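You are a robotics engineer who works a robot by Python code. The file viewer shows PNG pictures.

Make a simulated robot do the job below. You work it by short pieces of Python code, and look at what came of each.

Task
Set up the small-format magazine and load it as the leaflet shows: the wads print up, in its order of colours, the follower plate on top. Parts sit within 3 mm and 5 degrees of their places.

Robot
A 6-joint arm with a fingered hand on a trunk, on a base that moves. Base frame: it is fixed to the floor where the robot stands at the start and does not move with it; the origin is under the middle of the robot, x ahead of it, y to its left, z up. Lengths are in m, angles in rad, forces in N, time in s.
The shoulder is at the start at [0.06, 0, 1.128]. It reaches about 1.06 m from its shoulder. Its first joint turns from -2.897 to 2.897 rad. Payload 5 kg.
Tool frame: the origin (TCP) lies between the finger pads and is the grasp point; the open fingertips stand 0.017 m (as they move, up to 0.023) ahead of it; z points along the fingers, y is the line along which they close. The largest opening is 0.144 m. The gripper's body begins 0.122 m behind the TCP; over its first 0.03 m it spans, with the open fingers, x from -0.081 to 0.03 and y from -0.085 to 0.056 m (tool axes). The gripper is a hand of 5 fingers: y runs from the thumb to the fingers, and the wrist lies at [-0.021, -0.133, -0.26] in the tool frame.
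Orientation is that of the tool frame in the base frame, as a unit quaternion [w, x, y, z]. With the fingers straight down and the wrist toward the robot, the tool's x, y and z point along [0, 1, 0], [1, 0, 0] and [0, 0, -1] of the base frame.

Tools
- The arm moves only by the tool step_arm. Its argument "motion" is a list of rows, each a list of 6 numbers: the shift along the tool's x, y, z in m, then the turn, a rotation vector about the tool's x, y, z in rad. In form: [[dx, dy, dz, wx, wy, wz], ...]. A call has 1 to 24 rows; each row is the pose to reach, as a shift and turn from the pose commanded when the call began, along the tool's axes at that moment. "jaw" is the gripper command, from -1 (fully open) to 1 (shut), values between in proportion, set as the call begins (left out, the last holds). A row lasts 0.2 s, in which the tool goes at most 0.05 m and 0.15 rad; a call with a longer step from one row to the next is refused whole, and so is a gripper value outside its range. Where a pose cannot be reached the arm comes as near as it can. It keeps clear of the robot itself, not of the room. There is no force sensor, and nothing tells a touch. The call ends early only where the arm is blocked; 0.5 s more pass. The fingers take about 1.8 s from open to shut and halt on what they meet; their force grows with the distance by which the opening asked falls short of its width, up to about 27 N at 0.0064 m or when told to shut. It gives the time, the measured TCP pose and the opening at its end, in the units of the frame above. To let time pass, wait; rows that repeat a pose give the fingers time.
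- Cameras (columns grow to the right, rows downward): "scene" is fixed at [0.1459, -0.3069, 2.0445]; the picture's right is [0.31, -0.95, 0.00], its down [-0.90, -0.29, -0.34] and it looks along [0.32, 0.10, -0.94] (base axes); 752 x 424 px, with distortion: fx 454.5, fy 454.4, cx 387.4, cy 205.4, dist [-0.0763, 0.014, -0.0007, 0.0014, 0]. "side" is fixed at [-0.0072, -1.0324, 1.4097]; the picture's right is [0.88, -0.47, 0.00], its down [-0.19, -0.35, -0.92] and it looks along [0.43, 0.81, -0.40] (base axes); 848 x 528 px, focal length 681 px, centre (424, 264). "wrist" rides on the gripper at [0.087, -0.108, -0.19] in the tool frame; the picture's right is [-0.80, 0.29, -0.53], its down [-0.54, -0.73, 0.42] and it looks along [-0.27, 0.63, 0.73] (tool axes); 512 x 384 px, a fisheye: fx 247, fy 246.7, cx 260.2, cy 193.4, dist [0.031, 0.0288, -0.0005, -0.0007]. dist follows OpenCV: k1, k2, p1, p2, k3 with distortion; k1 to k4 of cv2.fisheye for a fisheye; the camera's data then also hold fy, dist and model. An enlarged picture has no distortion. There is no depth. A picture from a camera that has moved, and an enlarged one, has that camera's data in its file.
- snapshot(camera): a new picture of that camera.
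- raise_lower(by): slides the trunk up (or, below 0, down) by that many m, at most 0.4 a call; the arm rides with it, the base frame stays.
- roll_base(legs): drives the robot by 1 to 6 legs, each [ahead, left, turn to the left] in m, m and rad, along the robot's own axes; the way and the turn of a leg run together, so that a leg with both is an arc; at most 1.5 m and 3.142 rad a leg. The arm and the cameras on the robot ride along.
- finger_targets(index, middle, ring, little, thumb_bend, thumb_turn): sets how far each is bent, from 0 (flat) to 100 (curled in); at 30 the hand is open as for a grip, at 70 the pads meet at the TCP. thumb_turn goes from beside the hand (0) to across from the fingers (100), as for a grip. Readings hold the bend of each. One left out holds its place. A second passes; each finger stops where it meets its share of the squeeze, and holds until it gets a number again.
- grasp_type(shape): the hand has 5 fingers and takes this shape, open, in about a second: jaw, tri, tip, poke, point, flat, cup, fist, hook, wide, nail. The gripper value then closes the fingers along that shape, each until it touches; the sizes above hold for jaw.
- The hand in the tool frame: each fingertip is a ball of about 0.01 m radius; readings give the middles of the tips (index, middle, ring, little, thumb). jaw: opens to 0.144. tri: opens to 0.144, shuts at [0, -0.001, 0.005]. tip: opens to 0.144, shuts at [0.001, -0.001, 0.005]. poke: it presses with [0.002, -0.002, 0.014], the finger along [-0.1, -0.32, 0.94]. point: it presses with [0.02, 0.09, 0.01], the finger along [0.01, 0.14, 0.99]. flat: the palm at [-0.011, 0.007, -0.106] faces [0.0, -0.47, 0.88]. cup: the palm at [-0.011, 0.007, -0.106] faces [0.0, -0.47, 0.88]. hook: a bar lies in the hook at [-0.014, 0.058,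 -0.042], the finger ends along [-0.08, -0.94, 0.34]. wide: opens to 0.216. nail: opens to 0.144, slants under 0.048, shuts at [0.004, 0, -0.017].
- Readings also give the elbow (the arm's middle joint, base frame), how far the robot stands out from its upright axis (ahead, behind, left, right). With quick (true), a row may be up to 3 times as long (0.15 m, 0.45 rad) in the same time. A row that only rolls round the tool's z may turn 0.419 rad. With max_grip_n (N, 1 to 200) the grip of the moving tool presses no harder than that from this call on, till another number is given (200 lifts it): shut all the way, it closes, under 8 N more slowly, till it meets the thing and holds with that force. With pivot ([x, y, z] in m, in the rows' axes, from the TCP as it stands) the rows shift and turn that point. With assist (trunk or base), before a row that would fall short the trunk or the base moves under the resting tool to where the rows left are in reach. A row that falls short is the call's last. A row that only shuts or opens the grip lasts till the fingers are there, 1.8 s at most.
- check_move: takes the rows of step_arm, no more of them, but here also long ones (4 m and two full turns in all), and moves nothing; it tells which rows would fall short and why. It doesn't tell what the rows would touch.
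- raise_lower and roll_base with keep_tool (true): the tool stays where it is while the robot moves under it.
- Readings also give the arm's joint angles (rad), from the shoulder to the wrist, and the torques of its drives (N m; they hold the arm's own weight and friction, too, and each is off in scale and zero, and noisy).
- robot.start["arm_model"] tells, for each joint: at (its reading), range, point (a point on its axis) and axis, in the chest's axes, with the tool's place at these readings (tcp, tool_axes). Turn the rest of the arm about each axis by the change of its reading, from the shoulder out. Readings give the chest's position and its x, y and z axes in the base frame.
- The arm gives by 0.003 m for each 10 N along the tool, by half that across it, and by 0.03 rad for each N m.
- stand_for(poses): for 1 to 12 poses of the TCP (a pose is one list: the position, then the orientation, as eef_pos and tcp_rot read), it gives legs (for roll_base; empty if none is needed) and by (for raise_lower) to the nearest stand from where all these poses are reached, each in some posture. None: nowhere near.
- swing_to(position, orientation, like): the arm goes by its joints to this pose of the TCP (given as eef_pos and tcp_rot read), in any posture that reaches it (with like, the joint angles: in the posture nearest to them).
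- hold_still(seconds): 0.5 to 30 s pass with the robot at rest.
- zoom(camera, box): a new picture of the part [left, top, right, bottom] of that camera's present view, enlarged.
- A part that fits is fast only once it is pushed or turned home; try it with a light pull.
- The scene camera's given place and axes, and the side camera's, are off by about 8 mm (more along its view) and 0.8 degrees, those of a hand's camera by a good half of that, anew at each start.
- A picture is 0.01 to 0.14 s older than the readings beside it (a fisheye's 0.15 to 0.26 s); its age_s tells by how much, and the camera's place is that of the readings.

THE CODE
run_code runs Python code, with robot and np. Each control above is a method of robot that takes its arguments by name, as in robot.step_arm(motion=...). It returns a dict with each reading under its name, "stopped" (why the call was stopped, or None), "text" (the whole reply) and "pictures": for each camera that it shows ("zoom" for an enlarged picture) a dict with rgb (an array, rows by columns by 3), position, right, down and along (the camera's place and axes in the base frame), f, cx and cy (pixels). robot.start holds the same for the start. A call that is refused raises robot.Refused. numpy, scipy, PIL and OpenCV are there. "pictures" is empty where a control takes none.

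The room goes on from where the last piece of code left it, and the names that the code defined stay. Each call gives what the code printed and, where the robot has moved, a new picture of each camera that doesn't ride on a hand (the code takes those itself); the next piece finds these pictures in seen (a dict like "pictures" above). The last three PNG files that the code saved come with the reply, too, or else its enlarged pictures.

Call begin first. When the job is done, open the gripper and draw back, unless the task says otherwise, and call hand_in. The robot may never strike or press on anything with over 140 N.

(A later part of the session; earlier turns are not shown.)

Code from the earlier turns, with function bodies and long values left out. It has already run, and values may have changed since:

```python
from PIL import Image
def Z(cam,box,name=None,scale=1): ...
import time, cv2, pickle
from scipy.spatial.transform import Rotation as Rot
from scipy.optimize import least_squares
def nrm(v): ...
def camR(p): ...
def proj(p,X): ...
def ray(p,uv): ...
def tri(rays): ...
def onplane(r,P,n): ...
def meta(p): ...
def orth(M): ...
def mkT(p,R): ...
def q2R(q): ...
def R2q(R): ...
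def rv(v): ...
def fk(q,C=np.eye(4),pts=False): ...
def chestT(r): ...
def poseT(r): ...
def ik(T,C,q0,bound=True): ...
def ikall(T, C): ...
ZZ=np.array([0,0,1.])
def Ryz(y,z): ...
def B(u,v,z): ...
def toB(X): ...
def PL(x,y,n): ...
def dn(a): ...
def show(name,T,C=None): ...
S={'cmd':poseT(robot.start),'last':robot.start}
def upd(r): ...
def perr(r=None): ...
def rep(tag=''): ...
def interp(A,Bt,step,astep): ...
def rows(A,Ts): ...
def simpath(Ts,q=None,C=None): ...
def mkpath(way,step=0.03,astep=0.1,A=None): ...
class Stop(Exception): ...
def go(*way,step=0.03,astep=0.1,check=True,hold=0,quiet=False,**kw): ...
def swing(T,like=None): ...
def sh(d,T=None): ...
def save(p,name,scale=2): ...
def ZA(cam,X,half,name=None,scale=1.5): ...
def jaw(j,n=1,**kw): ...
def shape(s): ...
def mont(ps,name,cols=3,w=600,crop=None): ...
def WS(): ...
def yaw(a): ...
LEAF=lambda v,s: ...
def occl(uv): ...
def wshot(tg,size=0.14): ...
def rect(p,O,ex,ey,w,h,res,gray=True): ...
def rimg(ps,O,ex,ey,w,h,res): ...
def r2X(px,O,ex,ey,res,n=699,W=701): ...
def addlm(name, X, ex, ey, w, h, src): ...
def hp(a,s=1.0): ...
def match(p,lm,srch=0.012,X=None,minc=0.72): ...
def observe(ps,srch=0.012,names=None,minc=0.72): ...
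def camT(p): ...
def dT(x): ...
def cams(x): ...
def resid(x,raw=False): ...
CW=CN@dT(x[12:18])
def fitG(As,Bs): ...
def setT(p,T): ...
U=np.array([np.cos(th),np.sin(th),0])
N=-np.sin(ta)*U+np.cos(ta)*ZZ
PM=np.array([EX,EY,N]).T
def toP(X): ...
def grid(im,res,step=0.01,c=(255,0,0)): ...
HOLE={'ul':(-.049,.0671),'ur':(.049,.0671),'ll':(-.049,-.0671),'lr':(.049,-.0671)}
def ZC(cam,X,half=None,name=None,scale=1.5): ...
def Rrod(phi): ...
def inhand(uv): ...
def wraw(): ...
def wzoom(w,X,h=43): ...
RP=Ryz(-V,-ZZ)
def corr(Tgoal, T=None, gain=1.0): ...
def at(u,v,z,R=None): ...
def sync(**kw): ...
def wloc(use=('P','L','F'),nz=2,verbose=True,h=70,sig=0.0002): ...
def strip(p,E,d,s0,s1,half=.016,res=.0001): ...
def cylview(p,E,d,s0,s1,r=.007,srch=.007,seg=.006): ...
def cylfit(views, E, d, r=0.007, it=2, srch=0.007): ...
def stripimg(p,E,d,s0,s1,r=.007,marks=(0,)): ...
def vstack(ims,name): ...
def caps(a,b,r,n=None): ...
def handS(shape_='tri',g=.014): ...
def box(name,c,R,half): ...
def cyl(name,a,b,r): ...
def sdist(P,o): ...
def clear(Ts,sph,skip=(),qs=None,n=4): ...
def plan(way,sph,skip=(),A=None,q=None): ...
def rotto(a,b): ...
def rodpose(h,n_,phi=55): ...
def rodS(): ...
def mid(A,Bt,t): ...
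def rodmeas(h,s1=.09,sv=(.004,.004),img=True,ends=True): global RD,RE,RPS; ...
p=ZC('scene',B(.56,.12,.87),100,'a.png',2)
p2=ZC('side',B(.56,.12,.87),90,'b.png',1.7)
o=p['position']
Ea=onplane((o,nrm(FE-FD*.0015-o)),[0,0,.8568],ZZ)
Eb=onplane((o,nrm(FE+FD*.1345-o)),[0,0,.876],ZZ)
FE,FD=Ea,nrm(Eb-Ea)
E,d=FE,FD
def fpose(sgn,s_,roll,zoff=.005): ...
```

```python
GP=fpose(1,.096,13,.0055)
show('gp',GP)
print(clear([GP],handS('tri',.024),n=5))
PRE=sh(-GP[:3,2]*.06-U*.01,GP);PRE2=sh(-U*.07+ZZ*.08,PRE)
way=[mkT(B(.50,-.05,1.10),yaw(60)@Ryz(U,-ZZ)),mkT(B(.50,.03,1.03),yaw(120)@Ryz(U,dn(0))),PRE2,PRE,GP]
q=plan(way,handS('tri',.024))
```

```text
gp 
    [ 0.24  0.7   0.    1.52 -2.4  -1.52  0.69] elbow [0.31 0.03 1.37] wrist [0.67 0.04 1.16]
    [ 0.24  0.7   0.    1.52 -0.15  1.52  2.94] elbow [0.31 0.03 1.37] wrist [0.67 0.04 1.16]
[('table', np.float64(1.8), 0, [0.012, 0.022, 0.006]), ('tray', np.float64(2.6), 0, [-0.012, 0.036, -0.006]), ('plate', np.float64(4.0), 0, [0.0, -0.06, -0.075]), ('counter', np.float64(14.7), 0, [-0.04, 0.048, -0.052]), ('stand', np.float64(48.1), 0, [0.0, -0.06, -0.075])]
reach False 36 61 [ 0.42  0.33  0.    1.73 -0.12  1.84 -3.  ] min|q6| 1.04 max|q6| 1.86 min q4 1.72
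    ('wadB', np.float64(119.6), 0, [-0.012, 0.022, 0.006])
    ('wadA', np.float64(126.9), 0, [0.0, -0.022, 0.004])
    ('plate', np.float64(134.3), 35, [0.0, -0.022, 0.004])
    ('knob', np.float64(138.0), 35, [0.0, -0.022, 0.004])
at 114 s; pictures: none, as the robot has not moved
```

```python
way=[mkT(B(.53,-.05,1.10),yaw(-60)@Ryz(U,-ZZ)),mkT(B(.50,.03,1.03),yaw(-130)@Ryz(U,dn(0))),PRE2,PRE,GP]
q=plan(way,handS('tri',.024))
ok,i,q,e,qs=simpath(mkpath(way));print(np.array(qs)[::3].round(2))
```

```text
reach True 74 74 [ 0.24  0.7   0.    1.52 -0.15  1.52  2.94] min|q6| 0.75 max|q6| 2.01 min q4 1.52
    ('table', np.float64(1.8), 73, [0.012, 0.022, 0.006])
    ('tray', np.float64(2.6), 73, [-0.012, 0.036, -0.006])
    ('plate', np.float64(4.0), 73, [0.0, -0.06, -0.075])
    ('counter', np.float64(14.7), 73, [-0.04, 0.048, -0.052])
[[ 0.87 -0.2   0.    2.01  0.18  0.93 -0.97]
 [ 0.66 -0.28  0.    2.12 -0.18  0.75 -0.21]
 [ 0.43 -0.26  0.    2.16 -0.68  0.83  0.56]
 [ 0.23 -0.17  0.    2.12 -0.98  1.08  1.05]
 [ 0.11 -0.06  0.    2.06 -1.09  1.33  1.33]
 [ 0.05  0.05  0.    1.98 -1.12  1.55  1.53]
 [ 0.02  0.16  0.    1.89 -1.1   1.74  1.69]
 [ 0.02  0.26  0.    1.8  -1.06  1.9   1.84]
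 [ 0.04  0.33  0.    1.73 -0.97  1.99  2.01]
 [ 0.09  0.35  0.    1.69 -0.82  2.01  2.2 ]
 [ 0.15  0.35  0.    1.69 -0.64  1.96  2.42]
 [ 0.19  0.32  0.    1.72 -0.44  1.86  2.66]
 [ 0.24  0.27  0.    1.8  -0.23  1.71  2.91]
 [ 0.24  0.48  0.    1.66 -0.19  1.62  2.92]
 [ 0.24  0.65  0.    1.55 -0.16  1.54  2.94]]
at 114 s; pictures: none, as the robot has not moved
```

```python
def rsync():
    S['cmd']=poseT(S['last']);return S['cmd']
jaw(0.68,1)
go(*way[:3],hold=1);rsync()
go(PRE,step=.015,hold=1)
T=wloc();S['cmd']=mid(T,poseT(S['last']),.5)
go(sh(-GP[:3,2]*.02,GP),step=.008,hold=1)
T=wloc()
p1=ZC('side',T[:3,3]+ZZ*.05,100,'a.png');p2=wzoom(S['w'],T[:3,3],60);save(p2,'b.png',1.5)
print(S['last']['fingertips'])
```

```text
B [0.5122 0.0769 1.0133] err mm [ 0.8 -0.9 -0.2] deg [-0.57 -0.03 -0.27] open 0.0249 q [ 0.23  0.27  0.    1.79 -0.24  1.7   2.92] stop None
 B [0.5817 0.0793 0.9325] err mm [ 0.3  1.5 -1. ] deg [ 0.51 -0.12  0.18] open 0.0249 q [ 0.24  0.55  0.    1.61 -0.18  1.6   2.91] stop None
wloc n=12 res=0.11 true B [0.5819 0.0793 0.9317] true-cmd mm [ 0.6  1.5 -1.8] deg [0.56 0.   0.25]
 B [0.602  0.0787 0.8968] err mm [ 0.2 -1.   1.9] deg [ 0.19 -0.1   0.14] open 0.0249 q [ 0.24  0.65  0.    1.54 -0.16  1.56  2.93] stop None
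wloc n=14 res=0.08 true B [0.6016 0.0796 0.8984] true-cmd mm [-0.2  0.   3.5] deg [ 0.14 -0.03  0.16]
[[0.0131, 0.022, 0.0048], [-0.0116, 0.0225, 0.0045], [-0.0349, -0.01, -0.0787], [-0.0517, -0.0115, -0.0874], [-0.0003, -0.0233, 0.0045]]
at 128 s; pictures: scene, side, a.png, b.png
```

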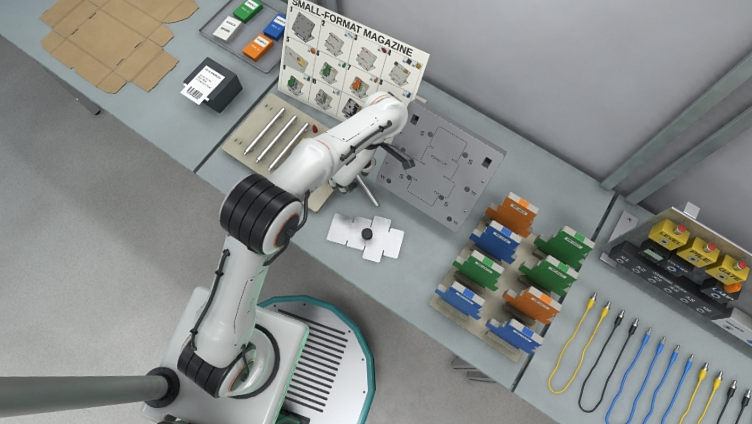

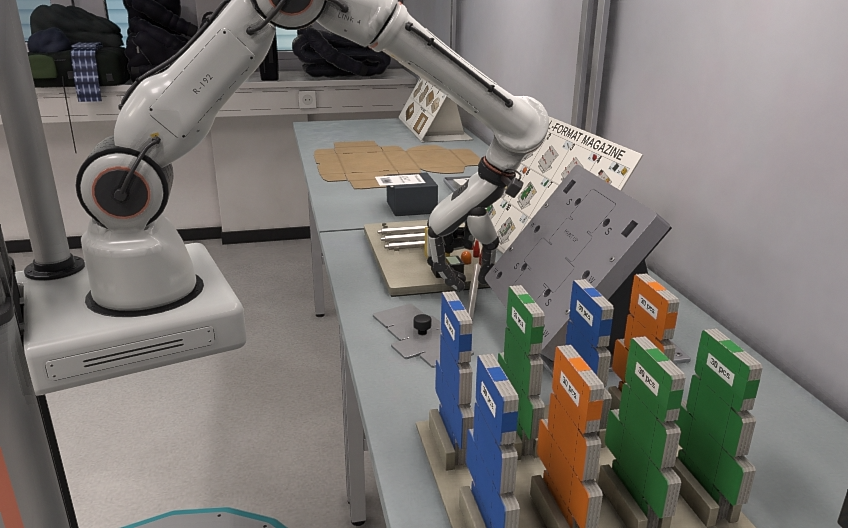

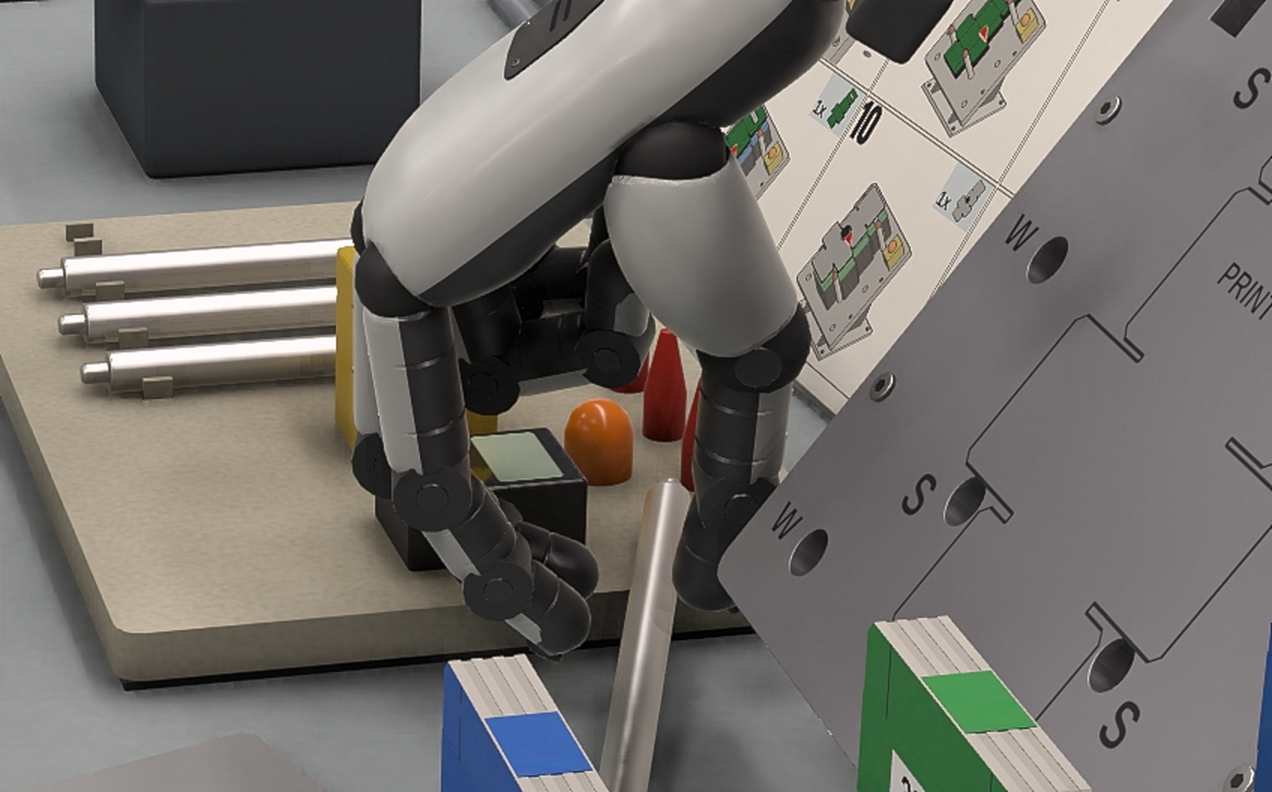

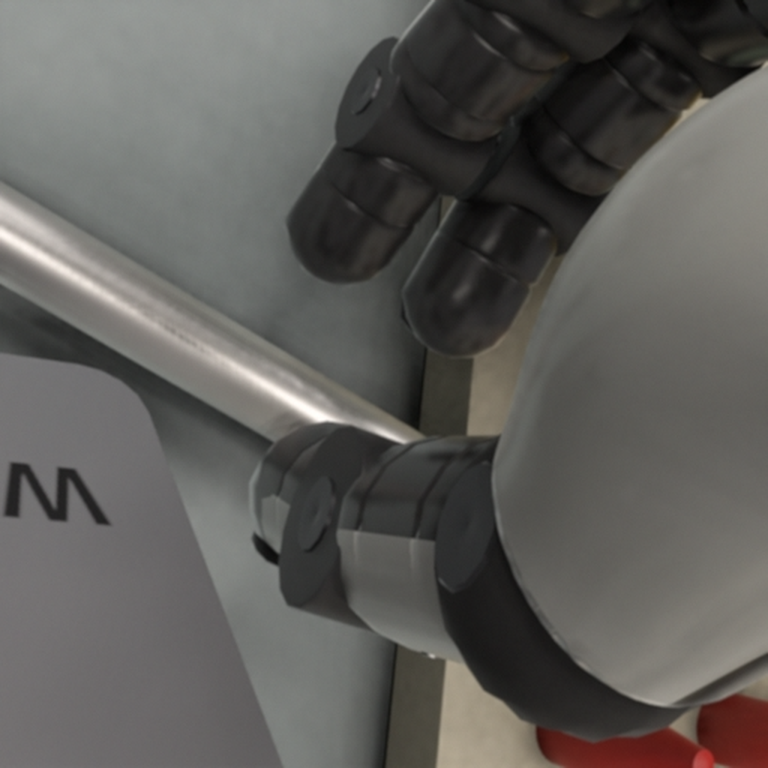

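```python
S['cmd']=mid(S['T'],poseT(S['last']),.5)
go(GP,step=.005,hold=2)
T=wloc()
def endview(): return ZC('side',S['cmd'][:3,3])
def cropat(p,X,h=130):
    c=proj(p,X)[0];return np.array(Image.fromarray(p['rgb']).crop((int(c[0]-h),int(c[1]-h),int(c[0]+h),int(c[1]+h))))
def both():
    a=cropat(endview(),S['cmd'][:3,3]);w,_=wraw();b=cropat(wzoom(w,S['cmd'][:3,3]+S['cmd'][:3,0]*.005,43),S['cmd'][:3,3]+S['cmd'][:3,0]*.005,200);return [a,b]
print('rod in tool',T[:3,:3].T@(FE+FD*.096-T[:3,3]),S['last']['fingertips'])
v=both()
mont(v,'a.png',2,650)
```

```text
B [0.6056 0.0792 0.8743] err mm [-1.4 -1.3 -1.3] deg [-0.26 -0.07 -0.18] open 0.0249 q [ 0.24  0.69  0.    1.53 -0.14  1.51  2.95] stop None
wloc n=13 res=0.06 true B [0.6065 0.0803 0.8738] true-cmd mm [-0.4 -0.2 -1.9] deg [-0.16 -0.04 -0.17]
rod in tool [-0.0006 -0.0007  0.0038] [[0.0133, 0.0214, 0.0052], [-0.0116, 0.0225, 0.0045], [-0.0349, -0.01, -0.0787], [-0.0517, -0.0115, -0.0874], [-0.0003, -0.0233, 0.0045]]
at 129 s; pictures: scene, side, a.png
```

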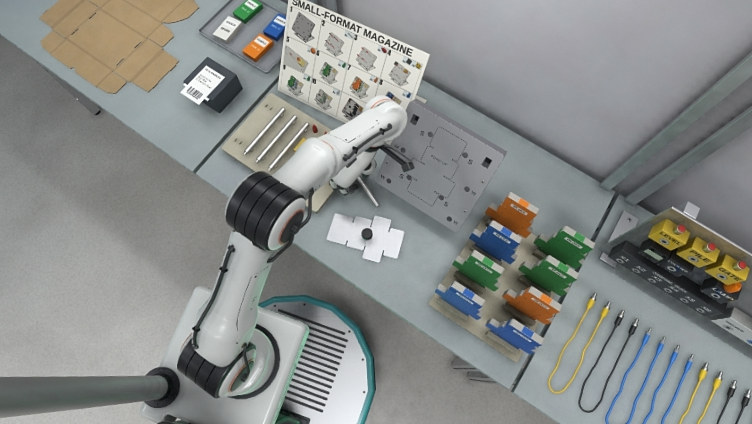

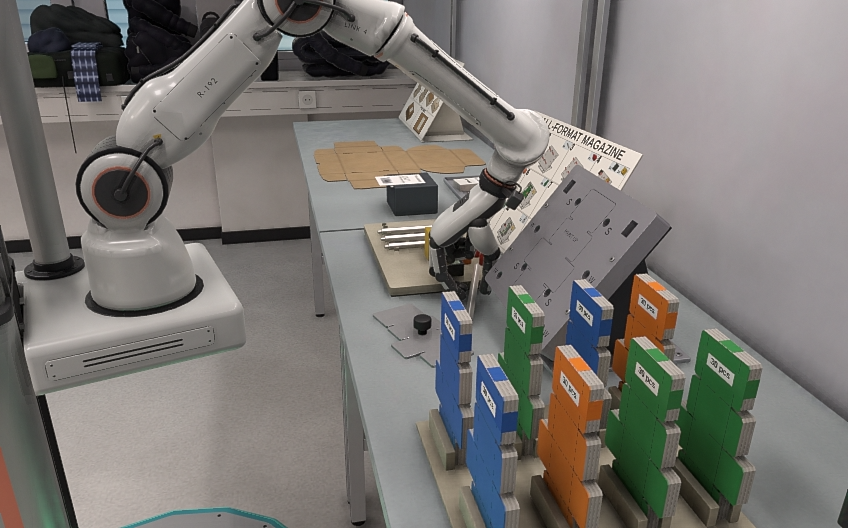

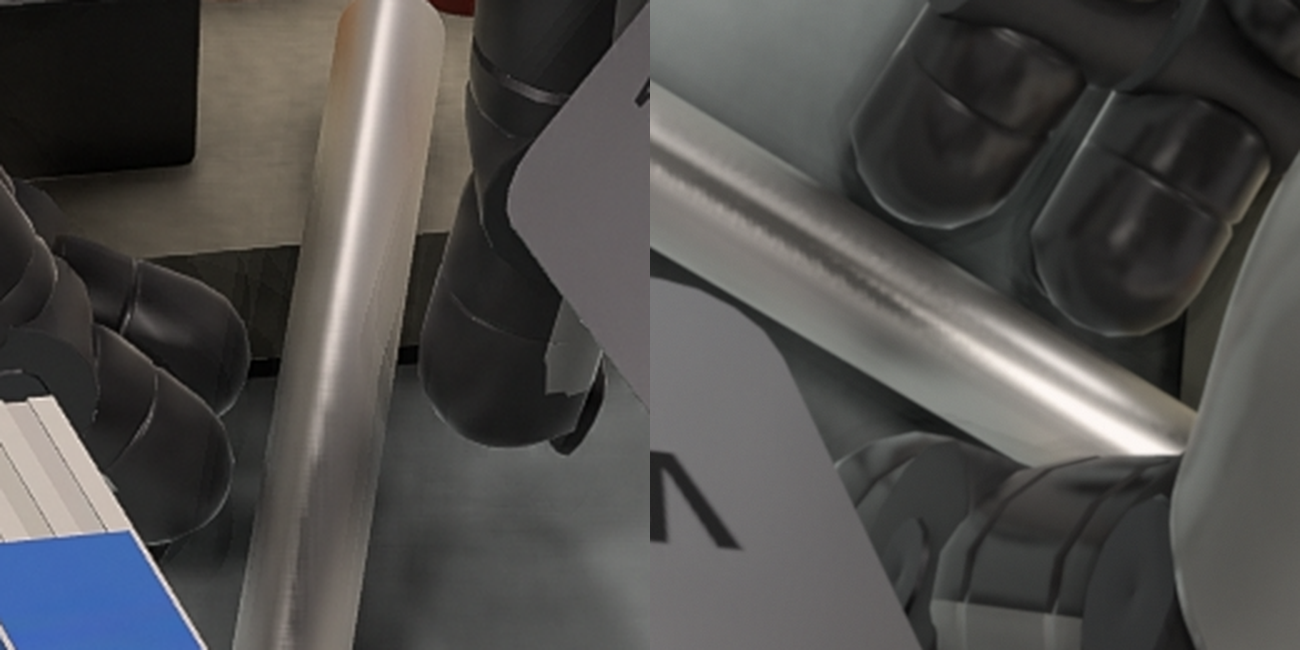

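```python
go(sh(-GP[:3,2]*.002),hold=2)
T=wloc();print('rod in tool',T[:3,:3].T@(FE+FD*.096-T[:3,3]))
r=jaw(1,3,max_grip_n=10);print(r['opening'],r['fingertips'])
v=both()
go(sh(ZZ*.015-U*.004),step=.004,hold=1);r=S['last'];print(r['opening'],r['fingertips'])
v+=both()
r=upd(robot.hold_still(seconds=8));print(r['opening'],r['fingertips'])
v+=both()
mont(v[::2]+v[1::2],'a.png',3,520)
```

```text
B [0.605  0.0797 0.8751] err mm [-1.4 -0.7 -2.5] deg [-0.18 -0.15 -0.17] open 0.0254 q [ 0.24  0.69  0.    1.53 -0.14  1.51  2.95] stop None
wloc n=13 res=0.07 true B [0.6067 0.0801 0.875 ] true-cmd mm [ 0.2 -0.4 -2.5] deg [-0.15 -0.13 -0.13]
rod in tool [-0.0006 -0.0002  0.005 ]
0.0123 [[0.0118, 0.0144, 0.0053], [-0.0122, 0.0131, 0.0045], [-0.0361, -0.0097, -0.0829], [-0.0512, -0.0101, -0.0912], [0.0001, -0.0168, 0.003]]
 B [0.6027 0.0797 0.8903] err mm [ 0.3 -0.7 -2.3] deg [-0.27 -0.23 -0.18] open 0.0102 q [ 0.24  0.65  0.    1.54 -0.16  1.53  2.94] stop None
0.0102 [[0.0117, 0.0131, 0.0061], [-0.0125, 0.0125, 0.0051], [-0.0349, -0.0075, -0.0929], [-0.0519, -0.0072, -0.1001], [-0.0002, -0.0167, 0.0049]]
0.01 [[0.0117, 0.0131, 0.0061], [-0.0125, 0.0125, 0.0051], [-0.0355, -0.0082, -0.0922], [-0.0519, -0.0072, -0.1001], [0.0002, -0.0176, 0.0041]]
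at 141 s; pictures: scene, side, a.png
```

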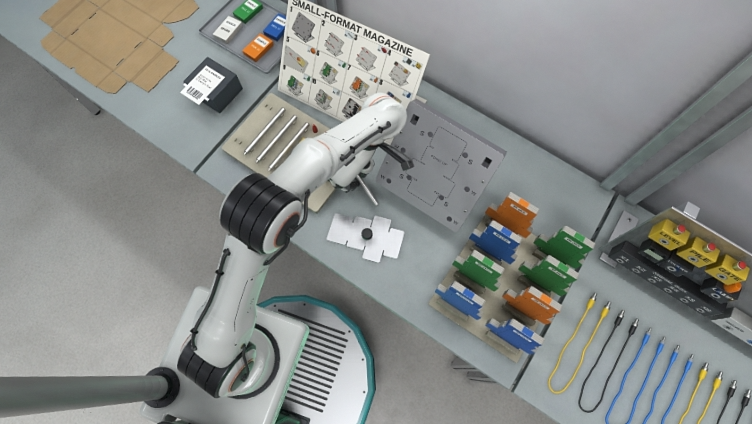

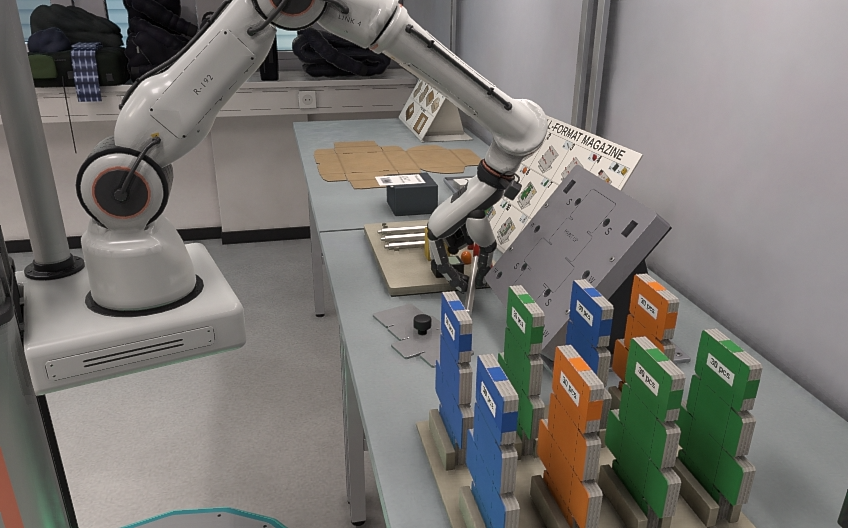

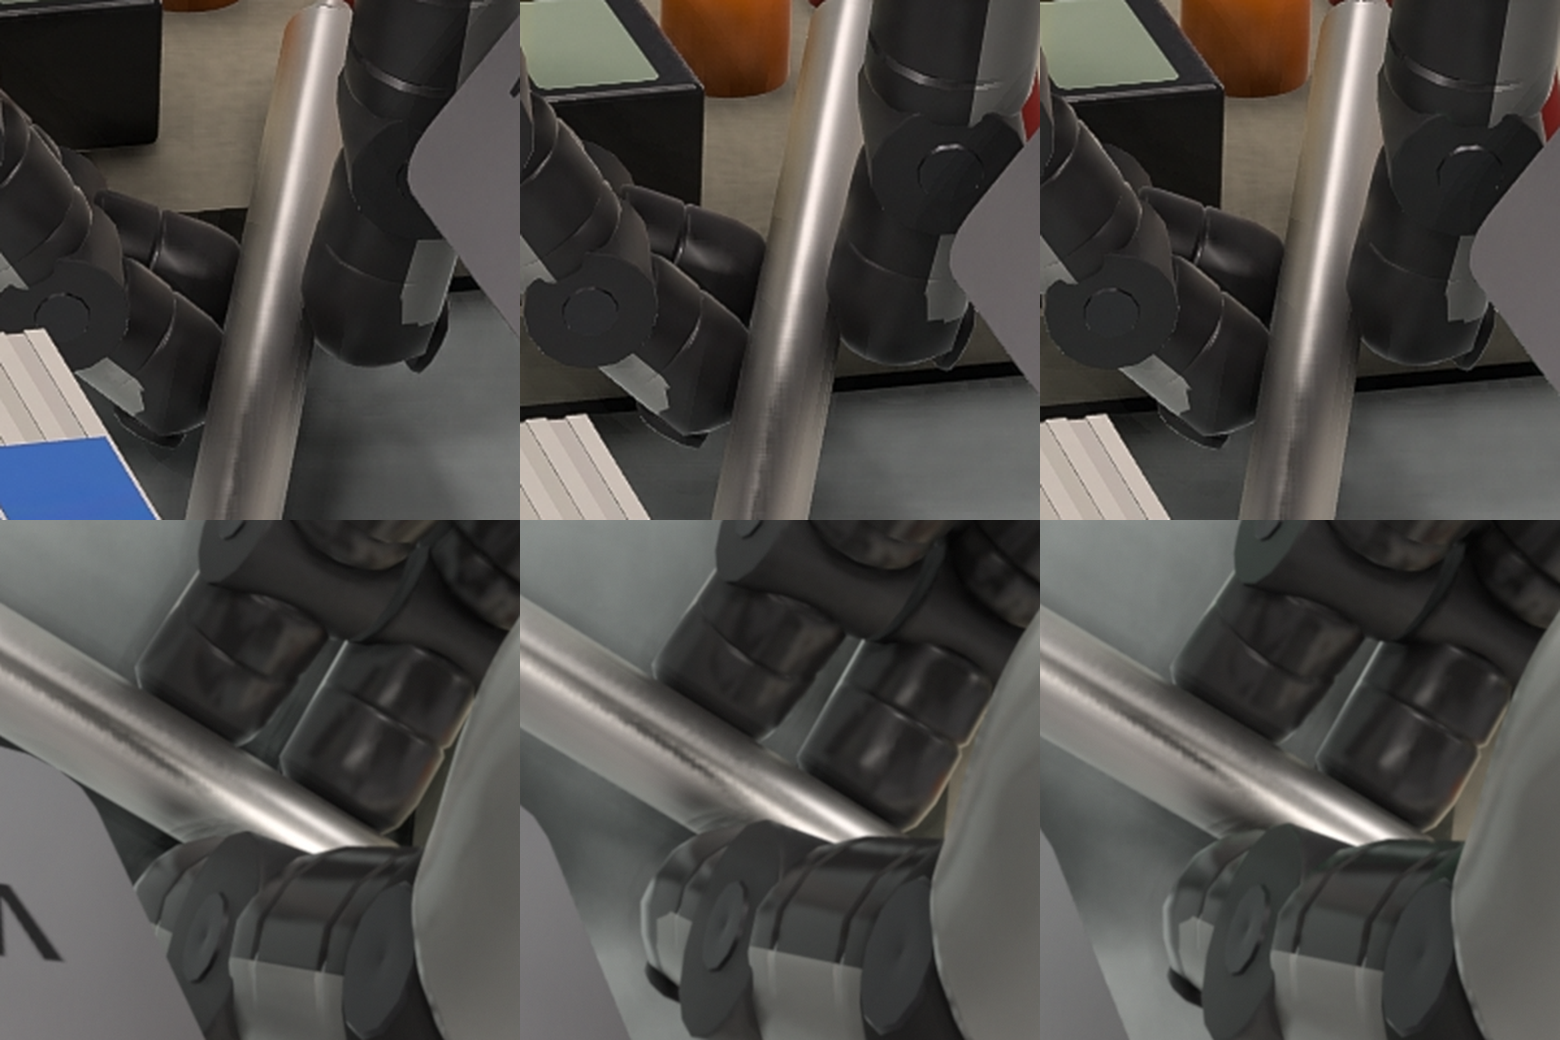

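```python
def wristrod(s0=.025,s1=.075,show=False):
    # the rod's line in the wrist picture, worked in the tool frame
    w=WS();w=setT(w,CW);p=wzoom(w,np.array([.045,0,.005]),50)
    E=np.array([.1,0,.005]);d=np.array([-1.,0,0])
    a,b=cylview(p,E,d,.1-s1,.1-s0,.0069,.008)
    l=nrm(np.cross(d,E-p['position']));oa,ob=(a-E)@l,(b-E)@l;sl=(oa-ob)/(a[0]-b[0])
    o0_=ob-sl*b[0]
    print(f'wrist rod: off at tcp {o0_*1000:.2f} mm, slope {np.degrees(sl):.2f} deg, l={l.round(2)} open {S["last"]["opening"]} t={S["last"]["clock"]}')
    return p
wristrod()
rsync()
T0=S['cmd'].copy()
T1=sh(ZZ*.03-U*.02);T2=mkT(B(.49,.08,.925),T0[:3,:3])
RT=(np.array([.096,0,.005]),np.array([-1.,0,0]))
T3=mkT(B(.48,.09,.93),RP)
q=plan([T1,T2,mid(T2,T3,.5),T3],rodS())
go(T1,T2,step=.012);wristrod()
```

```text
wrist rod: off at tcp -1.90 mm, slope -0.69 deg, l=[ 0.    0.87 -0.5 ] open 0.01 t=140.7
reach True 44 44 [-0.21  0.28  0.    2.09 -1.01  1.4   2.01] min|q6| 1.4 max|q6| 1.61 min q4 1.56
    ('counter', np.float64(9.6), 0, [-0.057, 0.0, 0.005])
    ('plate', np.float64(17.3), 0, [0.0, -0.058, -0.075])
    ('tray', np.float64(19.1), 0, [-0.012, 0.017, 0.006])
    ('tip4', np.float64(19.7), 0, [-0.082, 0.0, 0.005])
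 B [0.4904 0.0806 0.9234] err mm [ 0.4  0.6 -1.6] deg [-0.01  0.15  0.16] open 0.0099 q [ 0.22  0.34  0.    1.94 -0.11  1.43  2.97] stop None
wrist rod: off at tcp -1.90 mm, slope -0.80 deg, l=[ 0.    0.87 -0.5 ] open 0.0099 t=143.6
at 144 s; pictures: scene, side, 294_zoom.png, 297_zoom.png
```

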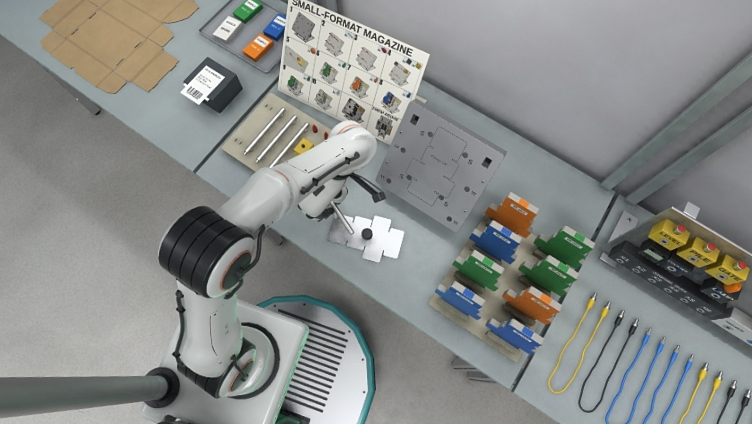

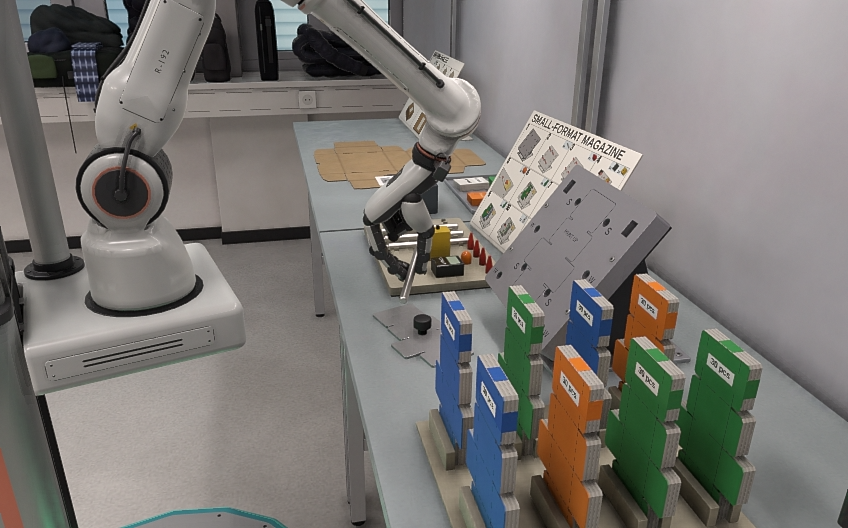

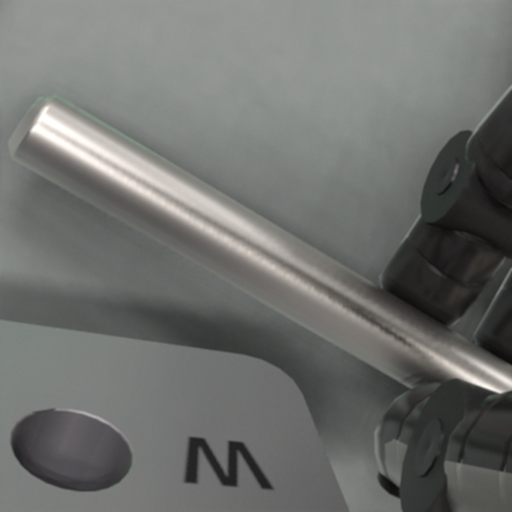

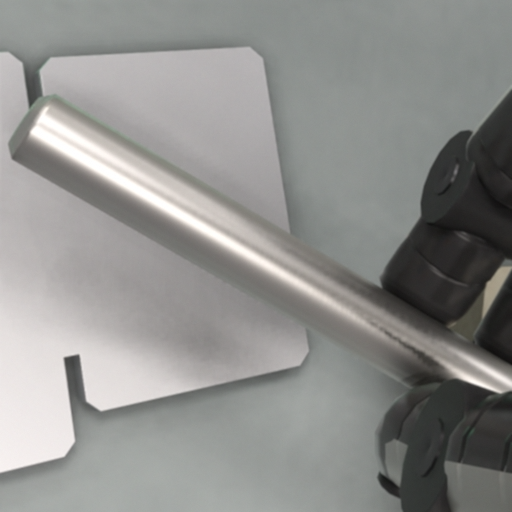

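```python
RF=Rrod(55)
T3=mkT(B(.48,.07,.93),RP)
go(mid(T2,T3,.5),T3,step=.012,astep=.07);p=wristrod()
T5=mkT(B(.47,.06,.965),RF)
q=plan([mid(T3,T5,.5),T5],rodS())
go(mid(T3,T5,.5),astep=.06);p=wristrod()
save(p,'a.png',1)
```

```text
B [0.48   0.0719 0.9316] err mm [-0.   1.9  1.6] deg [-0.23 -0.03 -0.12] open 0.01 q [-0.17  0.26  0.    2.11 -1.03  1.38  2.  ] stop None
wrist rod: off at tcp -2.05 mm, slope -0.34 deg, l=[ 0.    0.87 -0.5 ] open 0.01 t=150.5
reach True 20 20 [-0.4   0.83  0.    1.76 -1.98  2.47  1.05] min|q6| 1.43 max|q6| 2.47 min q4 1.76
    ('yellow', np.float64(-4.9), 18, [0.087, -0.108, -0.19])
    ('rod4', np.float64(29.2), 19, [0.087, -0.108, -0.19])
    ('tray', np.float64(36.6), 19, [0.087, -0.108, -0.19])
    ('plate', np.float64(50.0), 0, [0.089, 0.0, 0.005])
 B [0.4747 0.0668 0.9482] err mm [-0.3  1.8  0.7] deg [-0.21 -0.03 -0.  ] open 0.01 q [-0.31  0.56  0.    1.87 -1.44  1.96  1.59] stop None
wrist rod: off at tcp -2.50 mm, slope -0.00 deg, l=[ 0.    0.87 -0.5 ] open 0.01 t=152.9
at 153 s; pictures: scene, side, a.png
```

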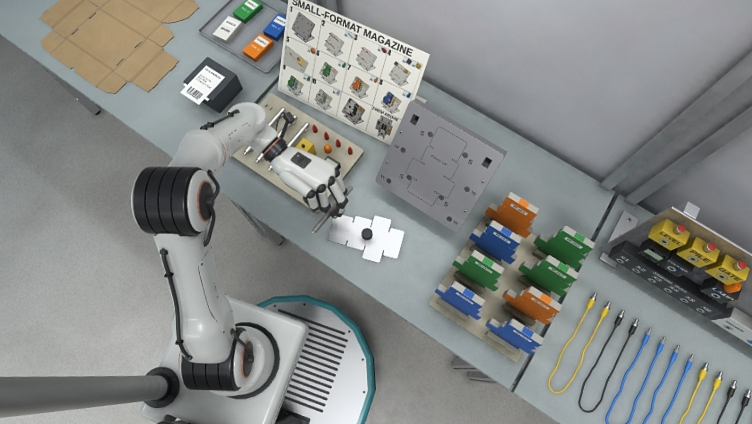

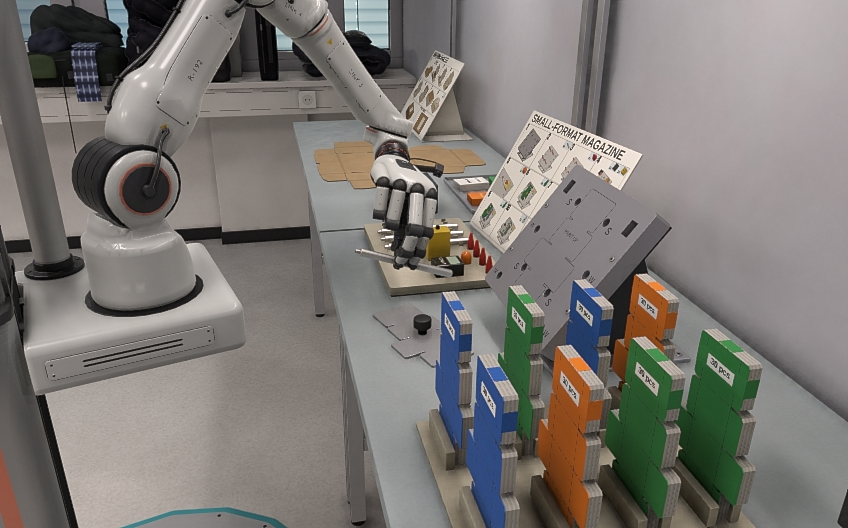

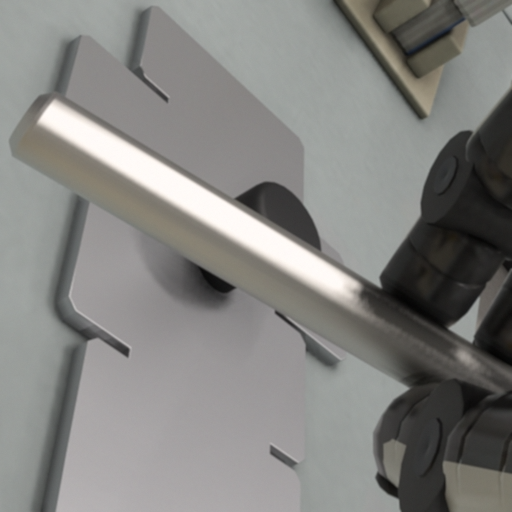

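```python
RT=(np.array([.096,-.002,.005]),np.array([-1.,0,0]))
for h in HOLE: print(h,clear([rodpose(h,-.027)],handS(),n=2))
G1=rodpose('lr',.04)
way=[mkT(B(.49,-.04,1.02),mid(S['cmd'],G1,.7)[:3,:3]),G1,rodpose('lr',.012)]
q=plan(way,rodS())
go(*way,step=.012,astep=.06,hold=1);wristrod()
rodmeas('lr',s1=.065)
```

```text
ul [('plate', np.float64(45.1), 0, [0.012, 0.043, -0.02]), ('leaflet', np.float64(74.2), 0, [0.087, -0.108, -0.19])]
ur [('plate', np.float64(18.5), 0, [0.087, -0.108, -0.19]), ('leaflet', np.float64(82.4), 0, [0.087, -0.108, -0.19])]
ll [('plate', np.float64(37.0), 0, [0.012, 0.036, -0.107]), ('tip4', np.float64(53.4), 0, [0.087, -0.108, -0.19])]
lr [('plate', np.float64(18.5), 0, [0.087, -0.108, -0.19]), ('stand', np.float64(63.4), 0, [0.087, -0.108, -0.19])]
reach True 20 20 [ 0.03  0.66  0.    1.81 -2.15  2.14  1.09] min|q6| 1.99 max|q6| 2.2 min q4 1.81
    ('plate', np.float64(12.0), 19, [0.089, -0.002, 0.005])
    ('stand', np.float64(31.2), 19, [0.089, -0.002, 0.005])
    ('table', np.float64(62.4), 0, [0.089, -0.002, 0.005])
    ('yellow', np.float64(67.6), 5, [0.087, -0.108, -0.19])
 B [ 0.5688 -0.145   1.039 ] err mm [0.7 2.  1.3] deg [-0.02  0.06  0.14] open 0.01 q [ 0.03  0.66  0.    1.82 -2.15  2.14  1.08] stop None
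wrist rod: off at tcp -2.10 mm, slope -0.34 deg, l=[ 0.    0.87 -0.5 ] open 0.01 t=158.7
rod end [ 47.18 -68.39  12.3 ] off at plate [-1.88 -1.51] off at end [-1.82 -1.29] tilt deg [0.28 1.  ] in tool [ 0.096  -0.004   0.0068] [-1.     0.015 -0.007]
at 159 s; pictures: scene, side, a.png
```

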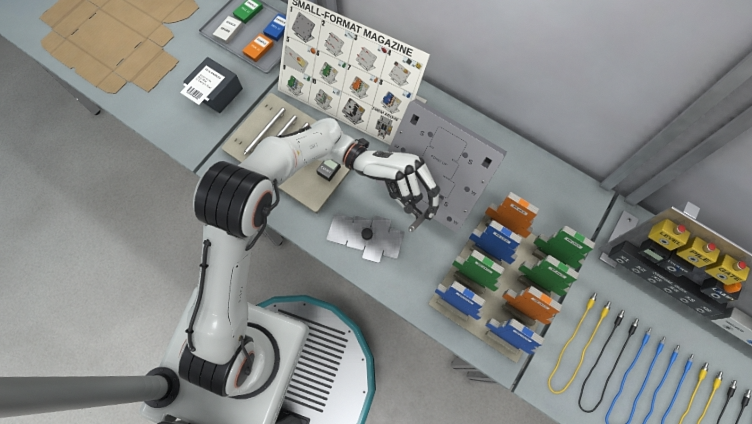

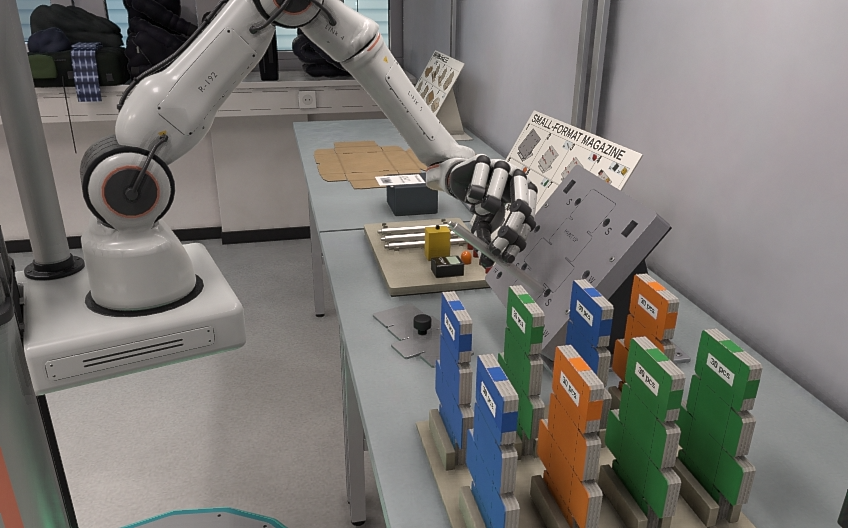

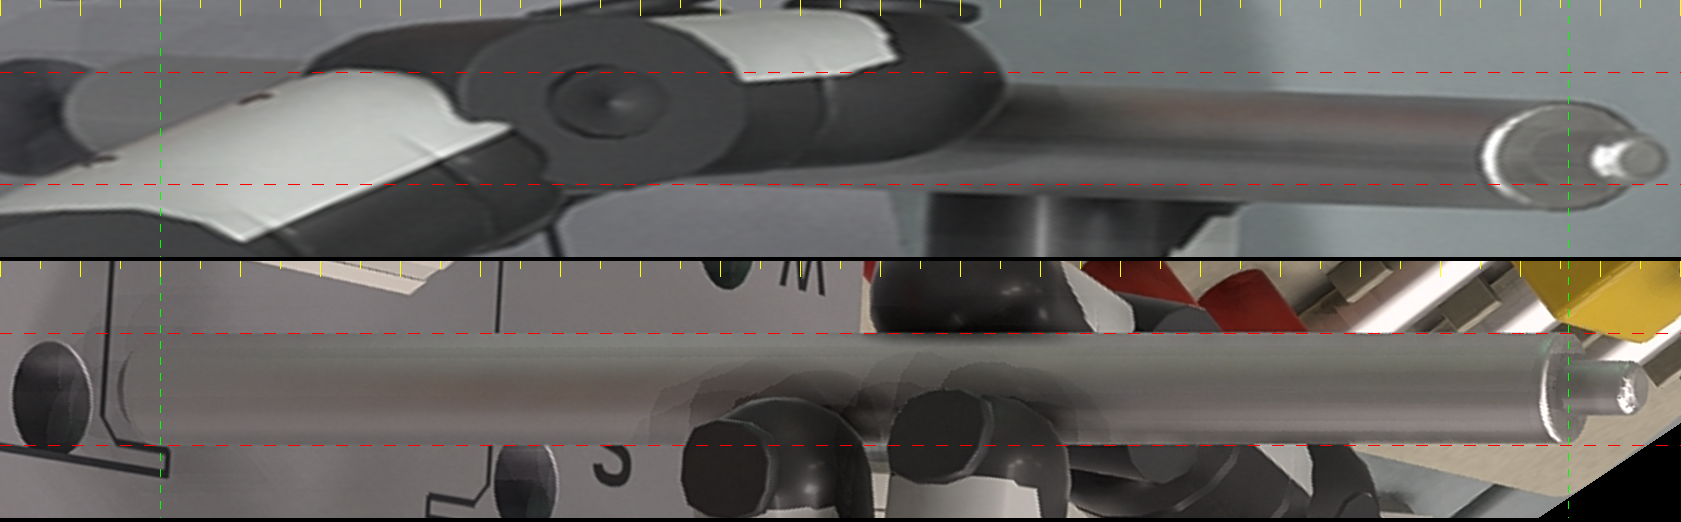

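```python
def cylview(p,E,d,s0,s1,r=.007,srch=.007,seg=.004,skip=(),slmax=.12):
    res=.0001;half=r+srch+.002
    im,m,M,l=strip(p,E,d,s0,s1,half,res);H,W=m.shape
    ns=max(2,int((s1-s0)/seg));G_=[];ss=[]
    for k in range(ns):
        a,b=k*W//ns,(k+1)*W//ns;sm=((a+b)/2-W/2)*res
        if m[:,a:b].mean()<.9 or any(x0<sm+(s0+s1)/2<x1 for x0,x1 in skip): continue
        pr=np.log(im[:,a:b].mean(1).clip(0)+25);g=np.linalg.norm(np.gradient(cv2.GaussianBlur(pr,(1,0),0,sigmaY=1.5),axis=0),axis=1)
        G_.append(np.sqrt(np.minimum(g,.03)));ss.append(sm)
    G_=np.array(G_);ss=np.array(ss);t=-(np.arange(H)-H//2)*res
    offs=np.arange(-srch,srch+1e-9,.00005)
    SC=np.array([np.interp(offs-r,t[::-1],g[::-1])*np.interp(offs+r,t[::-1],g[::-1])+.25*(np.interp(offs-r,t[::-1],g[::-1])**2+np.interp(offs+r,t[::-1],g[::-1])**2) for g in G_])
    best=(-1,0,0)
    for sl in np.arange(-slmax,slmax+1e-6,.001):
        tot=sum(np.interp(offs+sl*s_,offs,sc_,left=0,right=0) for s_,sc_ in zip(ss,SC));i=tot.argmax()
        if tot[i]>best[0]: best=(tot[i],offs[i],sl)
    _,o,sl=best
    return [M+d*s_+l*(o+sl*s_) for s_ in (ss.min(),ss.max())]
def cylfit(views,E,d,r=.00685,it=2,srch=.007):
    for k in range(it):
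        rays=[]
        for vw in views:
            p,s0,s1=vw[:3]
            for X in cylview(p,E,d,s0,s1,r,srch if k==0 else .002,skip=vw[3] if len(vw)>3 else (),slmax=.1 if k==0 else .02): rays.append((p['position'],nrm(X-p['position']),(X-E)@d))
        a=nrm(np.cross(d,[.3,.5,.8]));b=np.cross(d,a)
        def f(x):
            E2=E+a*x[0]+b*x[1];d2=nrm(d+a*x[2]+b*x[3])
            return np.array([np.dot(E2-o,nrm(np.cross(d2,w_))) for o,w_,_ in rays]+list(x*[.01,.01,.001,.001]))
        s=least_squares(f,np.zeros(4),x_scale=[.001,.001,.01,.01]);x=s.x
        E,d=E+a*x[0]+b*x[1],nrm(d+a*x[2]+b*x[3])
    return E,d,s.fun[:-4]*1000
def rodmeas(h,new=True,img=True,E=None,d=None,name='a.png',hand=True,srch=.007):
    global RE,RD,RPS
    T=poseT(S['last']);g_=RT[0][0]
    if E is None: E=T[:3,3]+T[:3,:3]@RT[0];d=T[:3,:3]@RT[1]
    if new: RPS=[ZC('scene',E+d*.085),ZC('side',E+d*.09)]
    s0=max(0,-toP(E)[2]+.003)
    E,d,rs=cylfit([(RPS[0],s0,.172,[(g_-.082,g_+.016)] if hand else []),(RPS[1],s0+.002,.172)],E,d,srch=srch)
    RE,RD=E,d;e=toP(E);dp=d@PM;x=e-dp*e[2]/dp[2]
    print('rod end',(e*1000).round(2),'off at plate',((x[:2]-HOLE[h])*1000).round(2),'off at end',((e[:2]-HOLE[h])*1000).round(2),'tilt deg',np.degrees(dp[:2]).round(2),'in tool',(T[:3,:3].T@(E-T[:3,3])).round(4),(T[:3,:3].T@d).round(3))
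    if img: vstack([stripimg(p,E,d,-.02,.19,r=.00685,marks=(0,.176,.184,-e[2])) for p in RPS],name)
rodmeas('lr',new=False)
```

```text
rod end [ 49.75 -68.08  12.3 ] off at plate [ 1.14 -1.13] off at end [ 0.75 -0.98] tilt deg [-1.81  0.69] in tool [ 0.096  -0.0023  0.0088] [-0.999 -0.01  -0.034]
at 159 s; pictures: a.png
```

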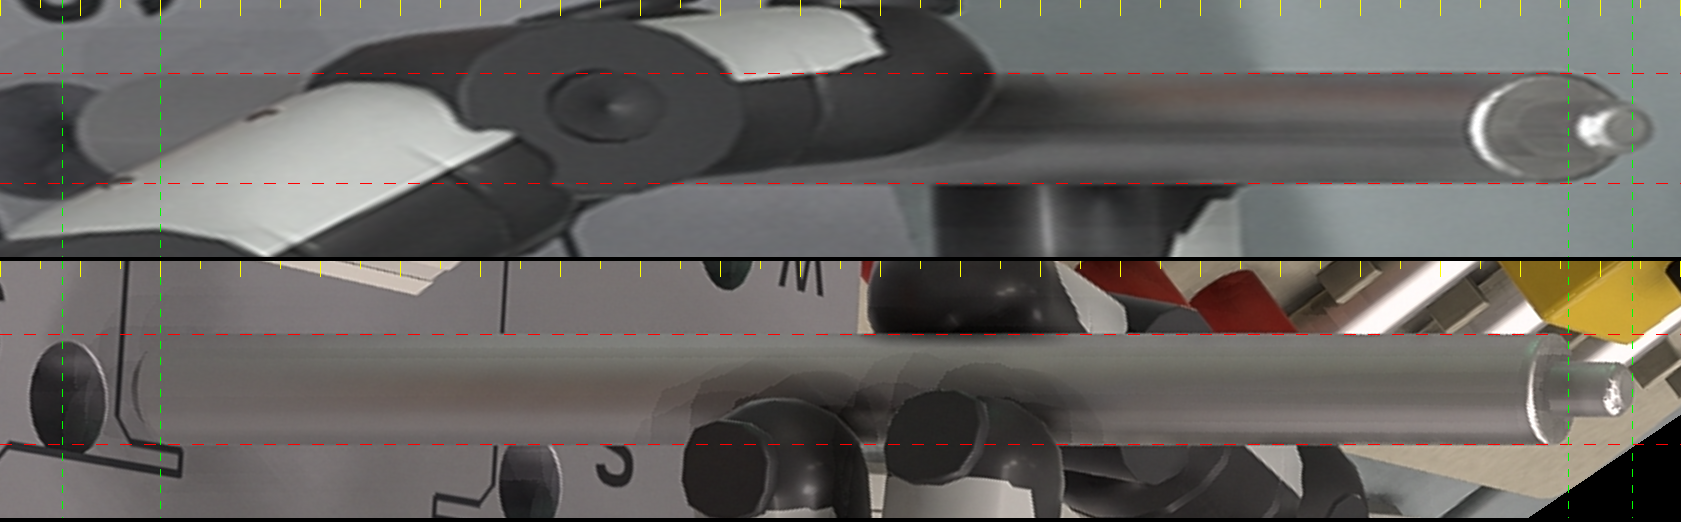

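```python
def align(E,d,Eg,dg=None,rot=1.0):
    dg=N if dg is None else dg
    Rr=rotto(d,dg);Rr=rv(Rot.from_matrix(Rr).as_rotvec()*rot);C=S['cmd']
    return mkT(Eg+Rr@(C[:3,3]-E),Rr@C[:3,:3])
def setRT():
    global RT
    T=poseT(S['last']);RT=(T[:3,:3].T@(RE-T[:3,3]),T[:3,:3].T@RD)
RE=RE-RD*.0011;setRT()
go(align(RE,RD,PL(*HOLE['lr'],.004)),step=.003,astep=.02,hold=1)
rodmeas('lr',E=PL(*HOLE['lr'],.004),d=N,srch=.004)
```

```text
B [ 0.5733 -0.1471  1.0334] err mm [-0.3  2.2  0.2] deg [-0.15  0.07  0.17] open 0.01 q [ 0.03  0.66  0.    1.83 -2.14  2.09  1.13] stop None
rod end [ 49.38 -67.73   4.  ] off at plate [ 0.39 -0.62] off at end [ 0.38 -0.63] tilt deg [-0.08 -0.13] in tool [ 0.0971 -0.0013  0.0087] [-0.999 -0.012 -0.033]
at 160 s; pictures: scene, side, a.png
```

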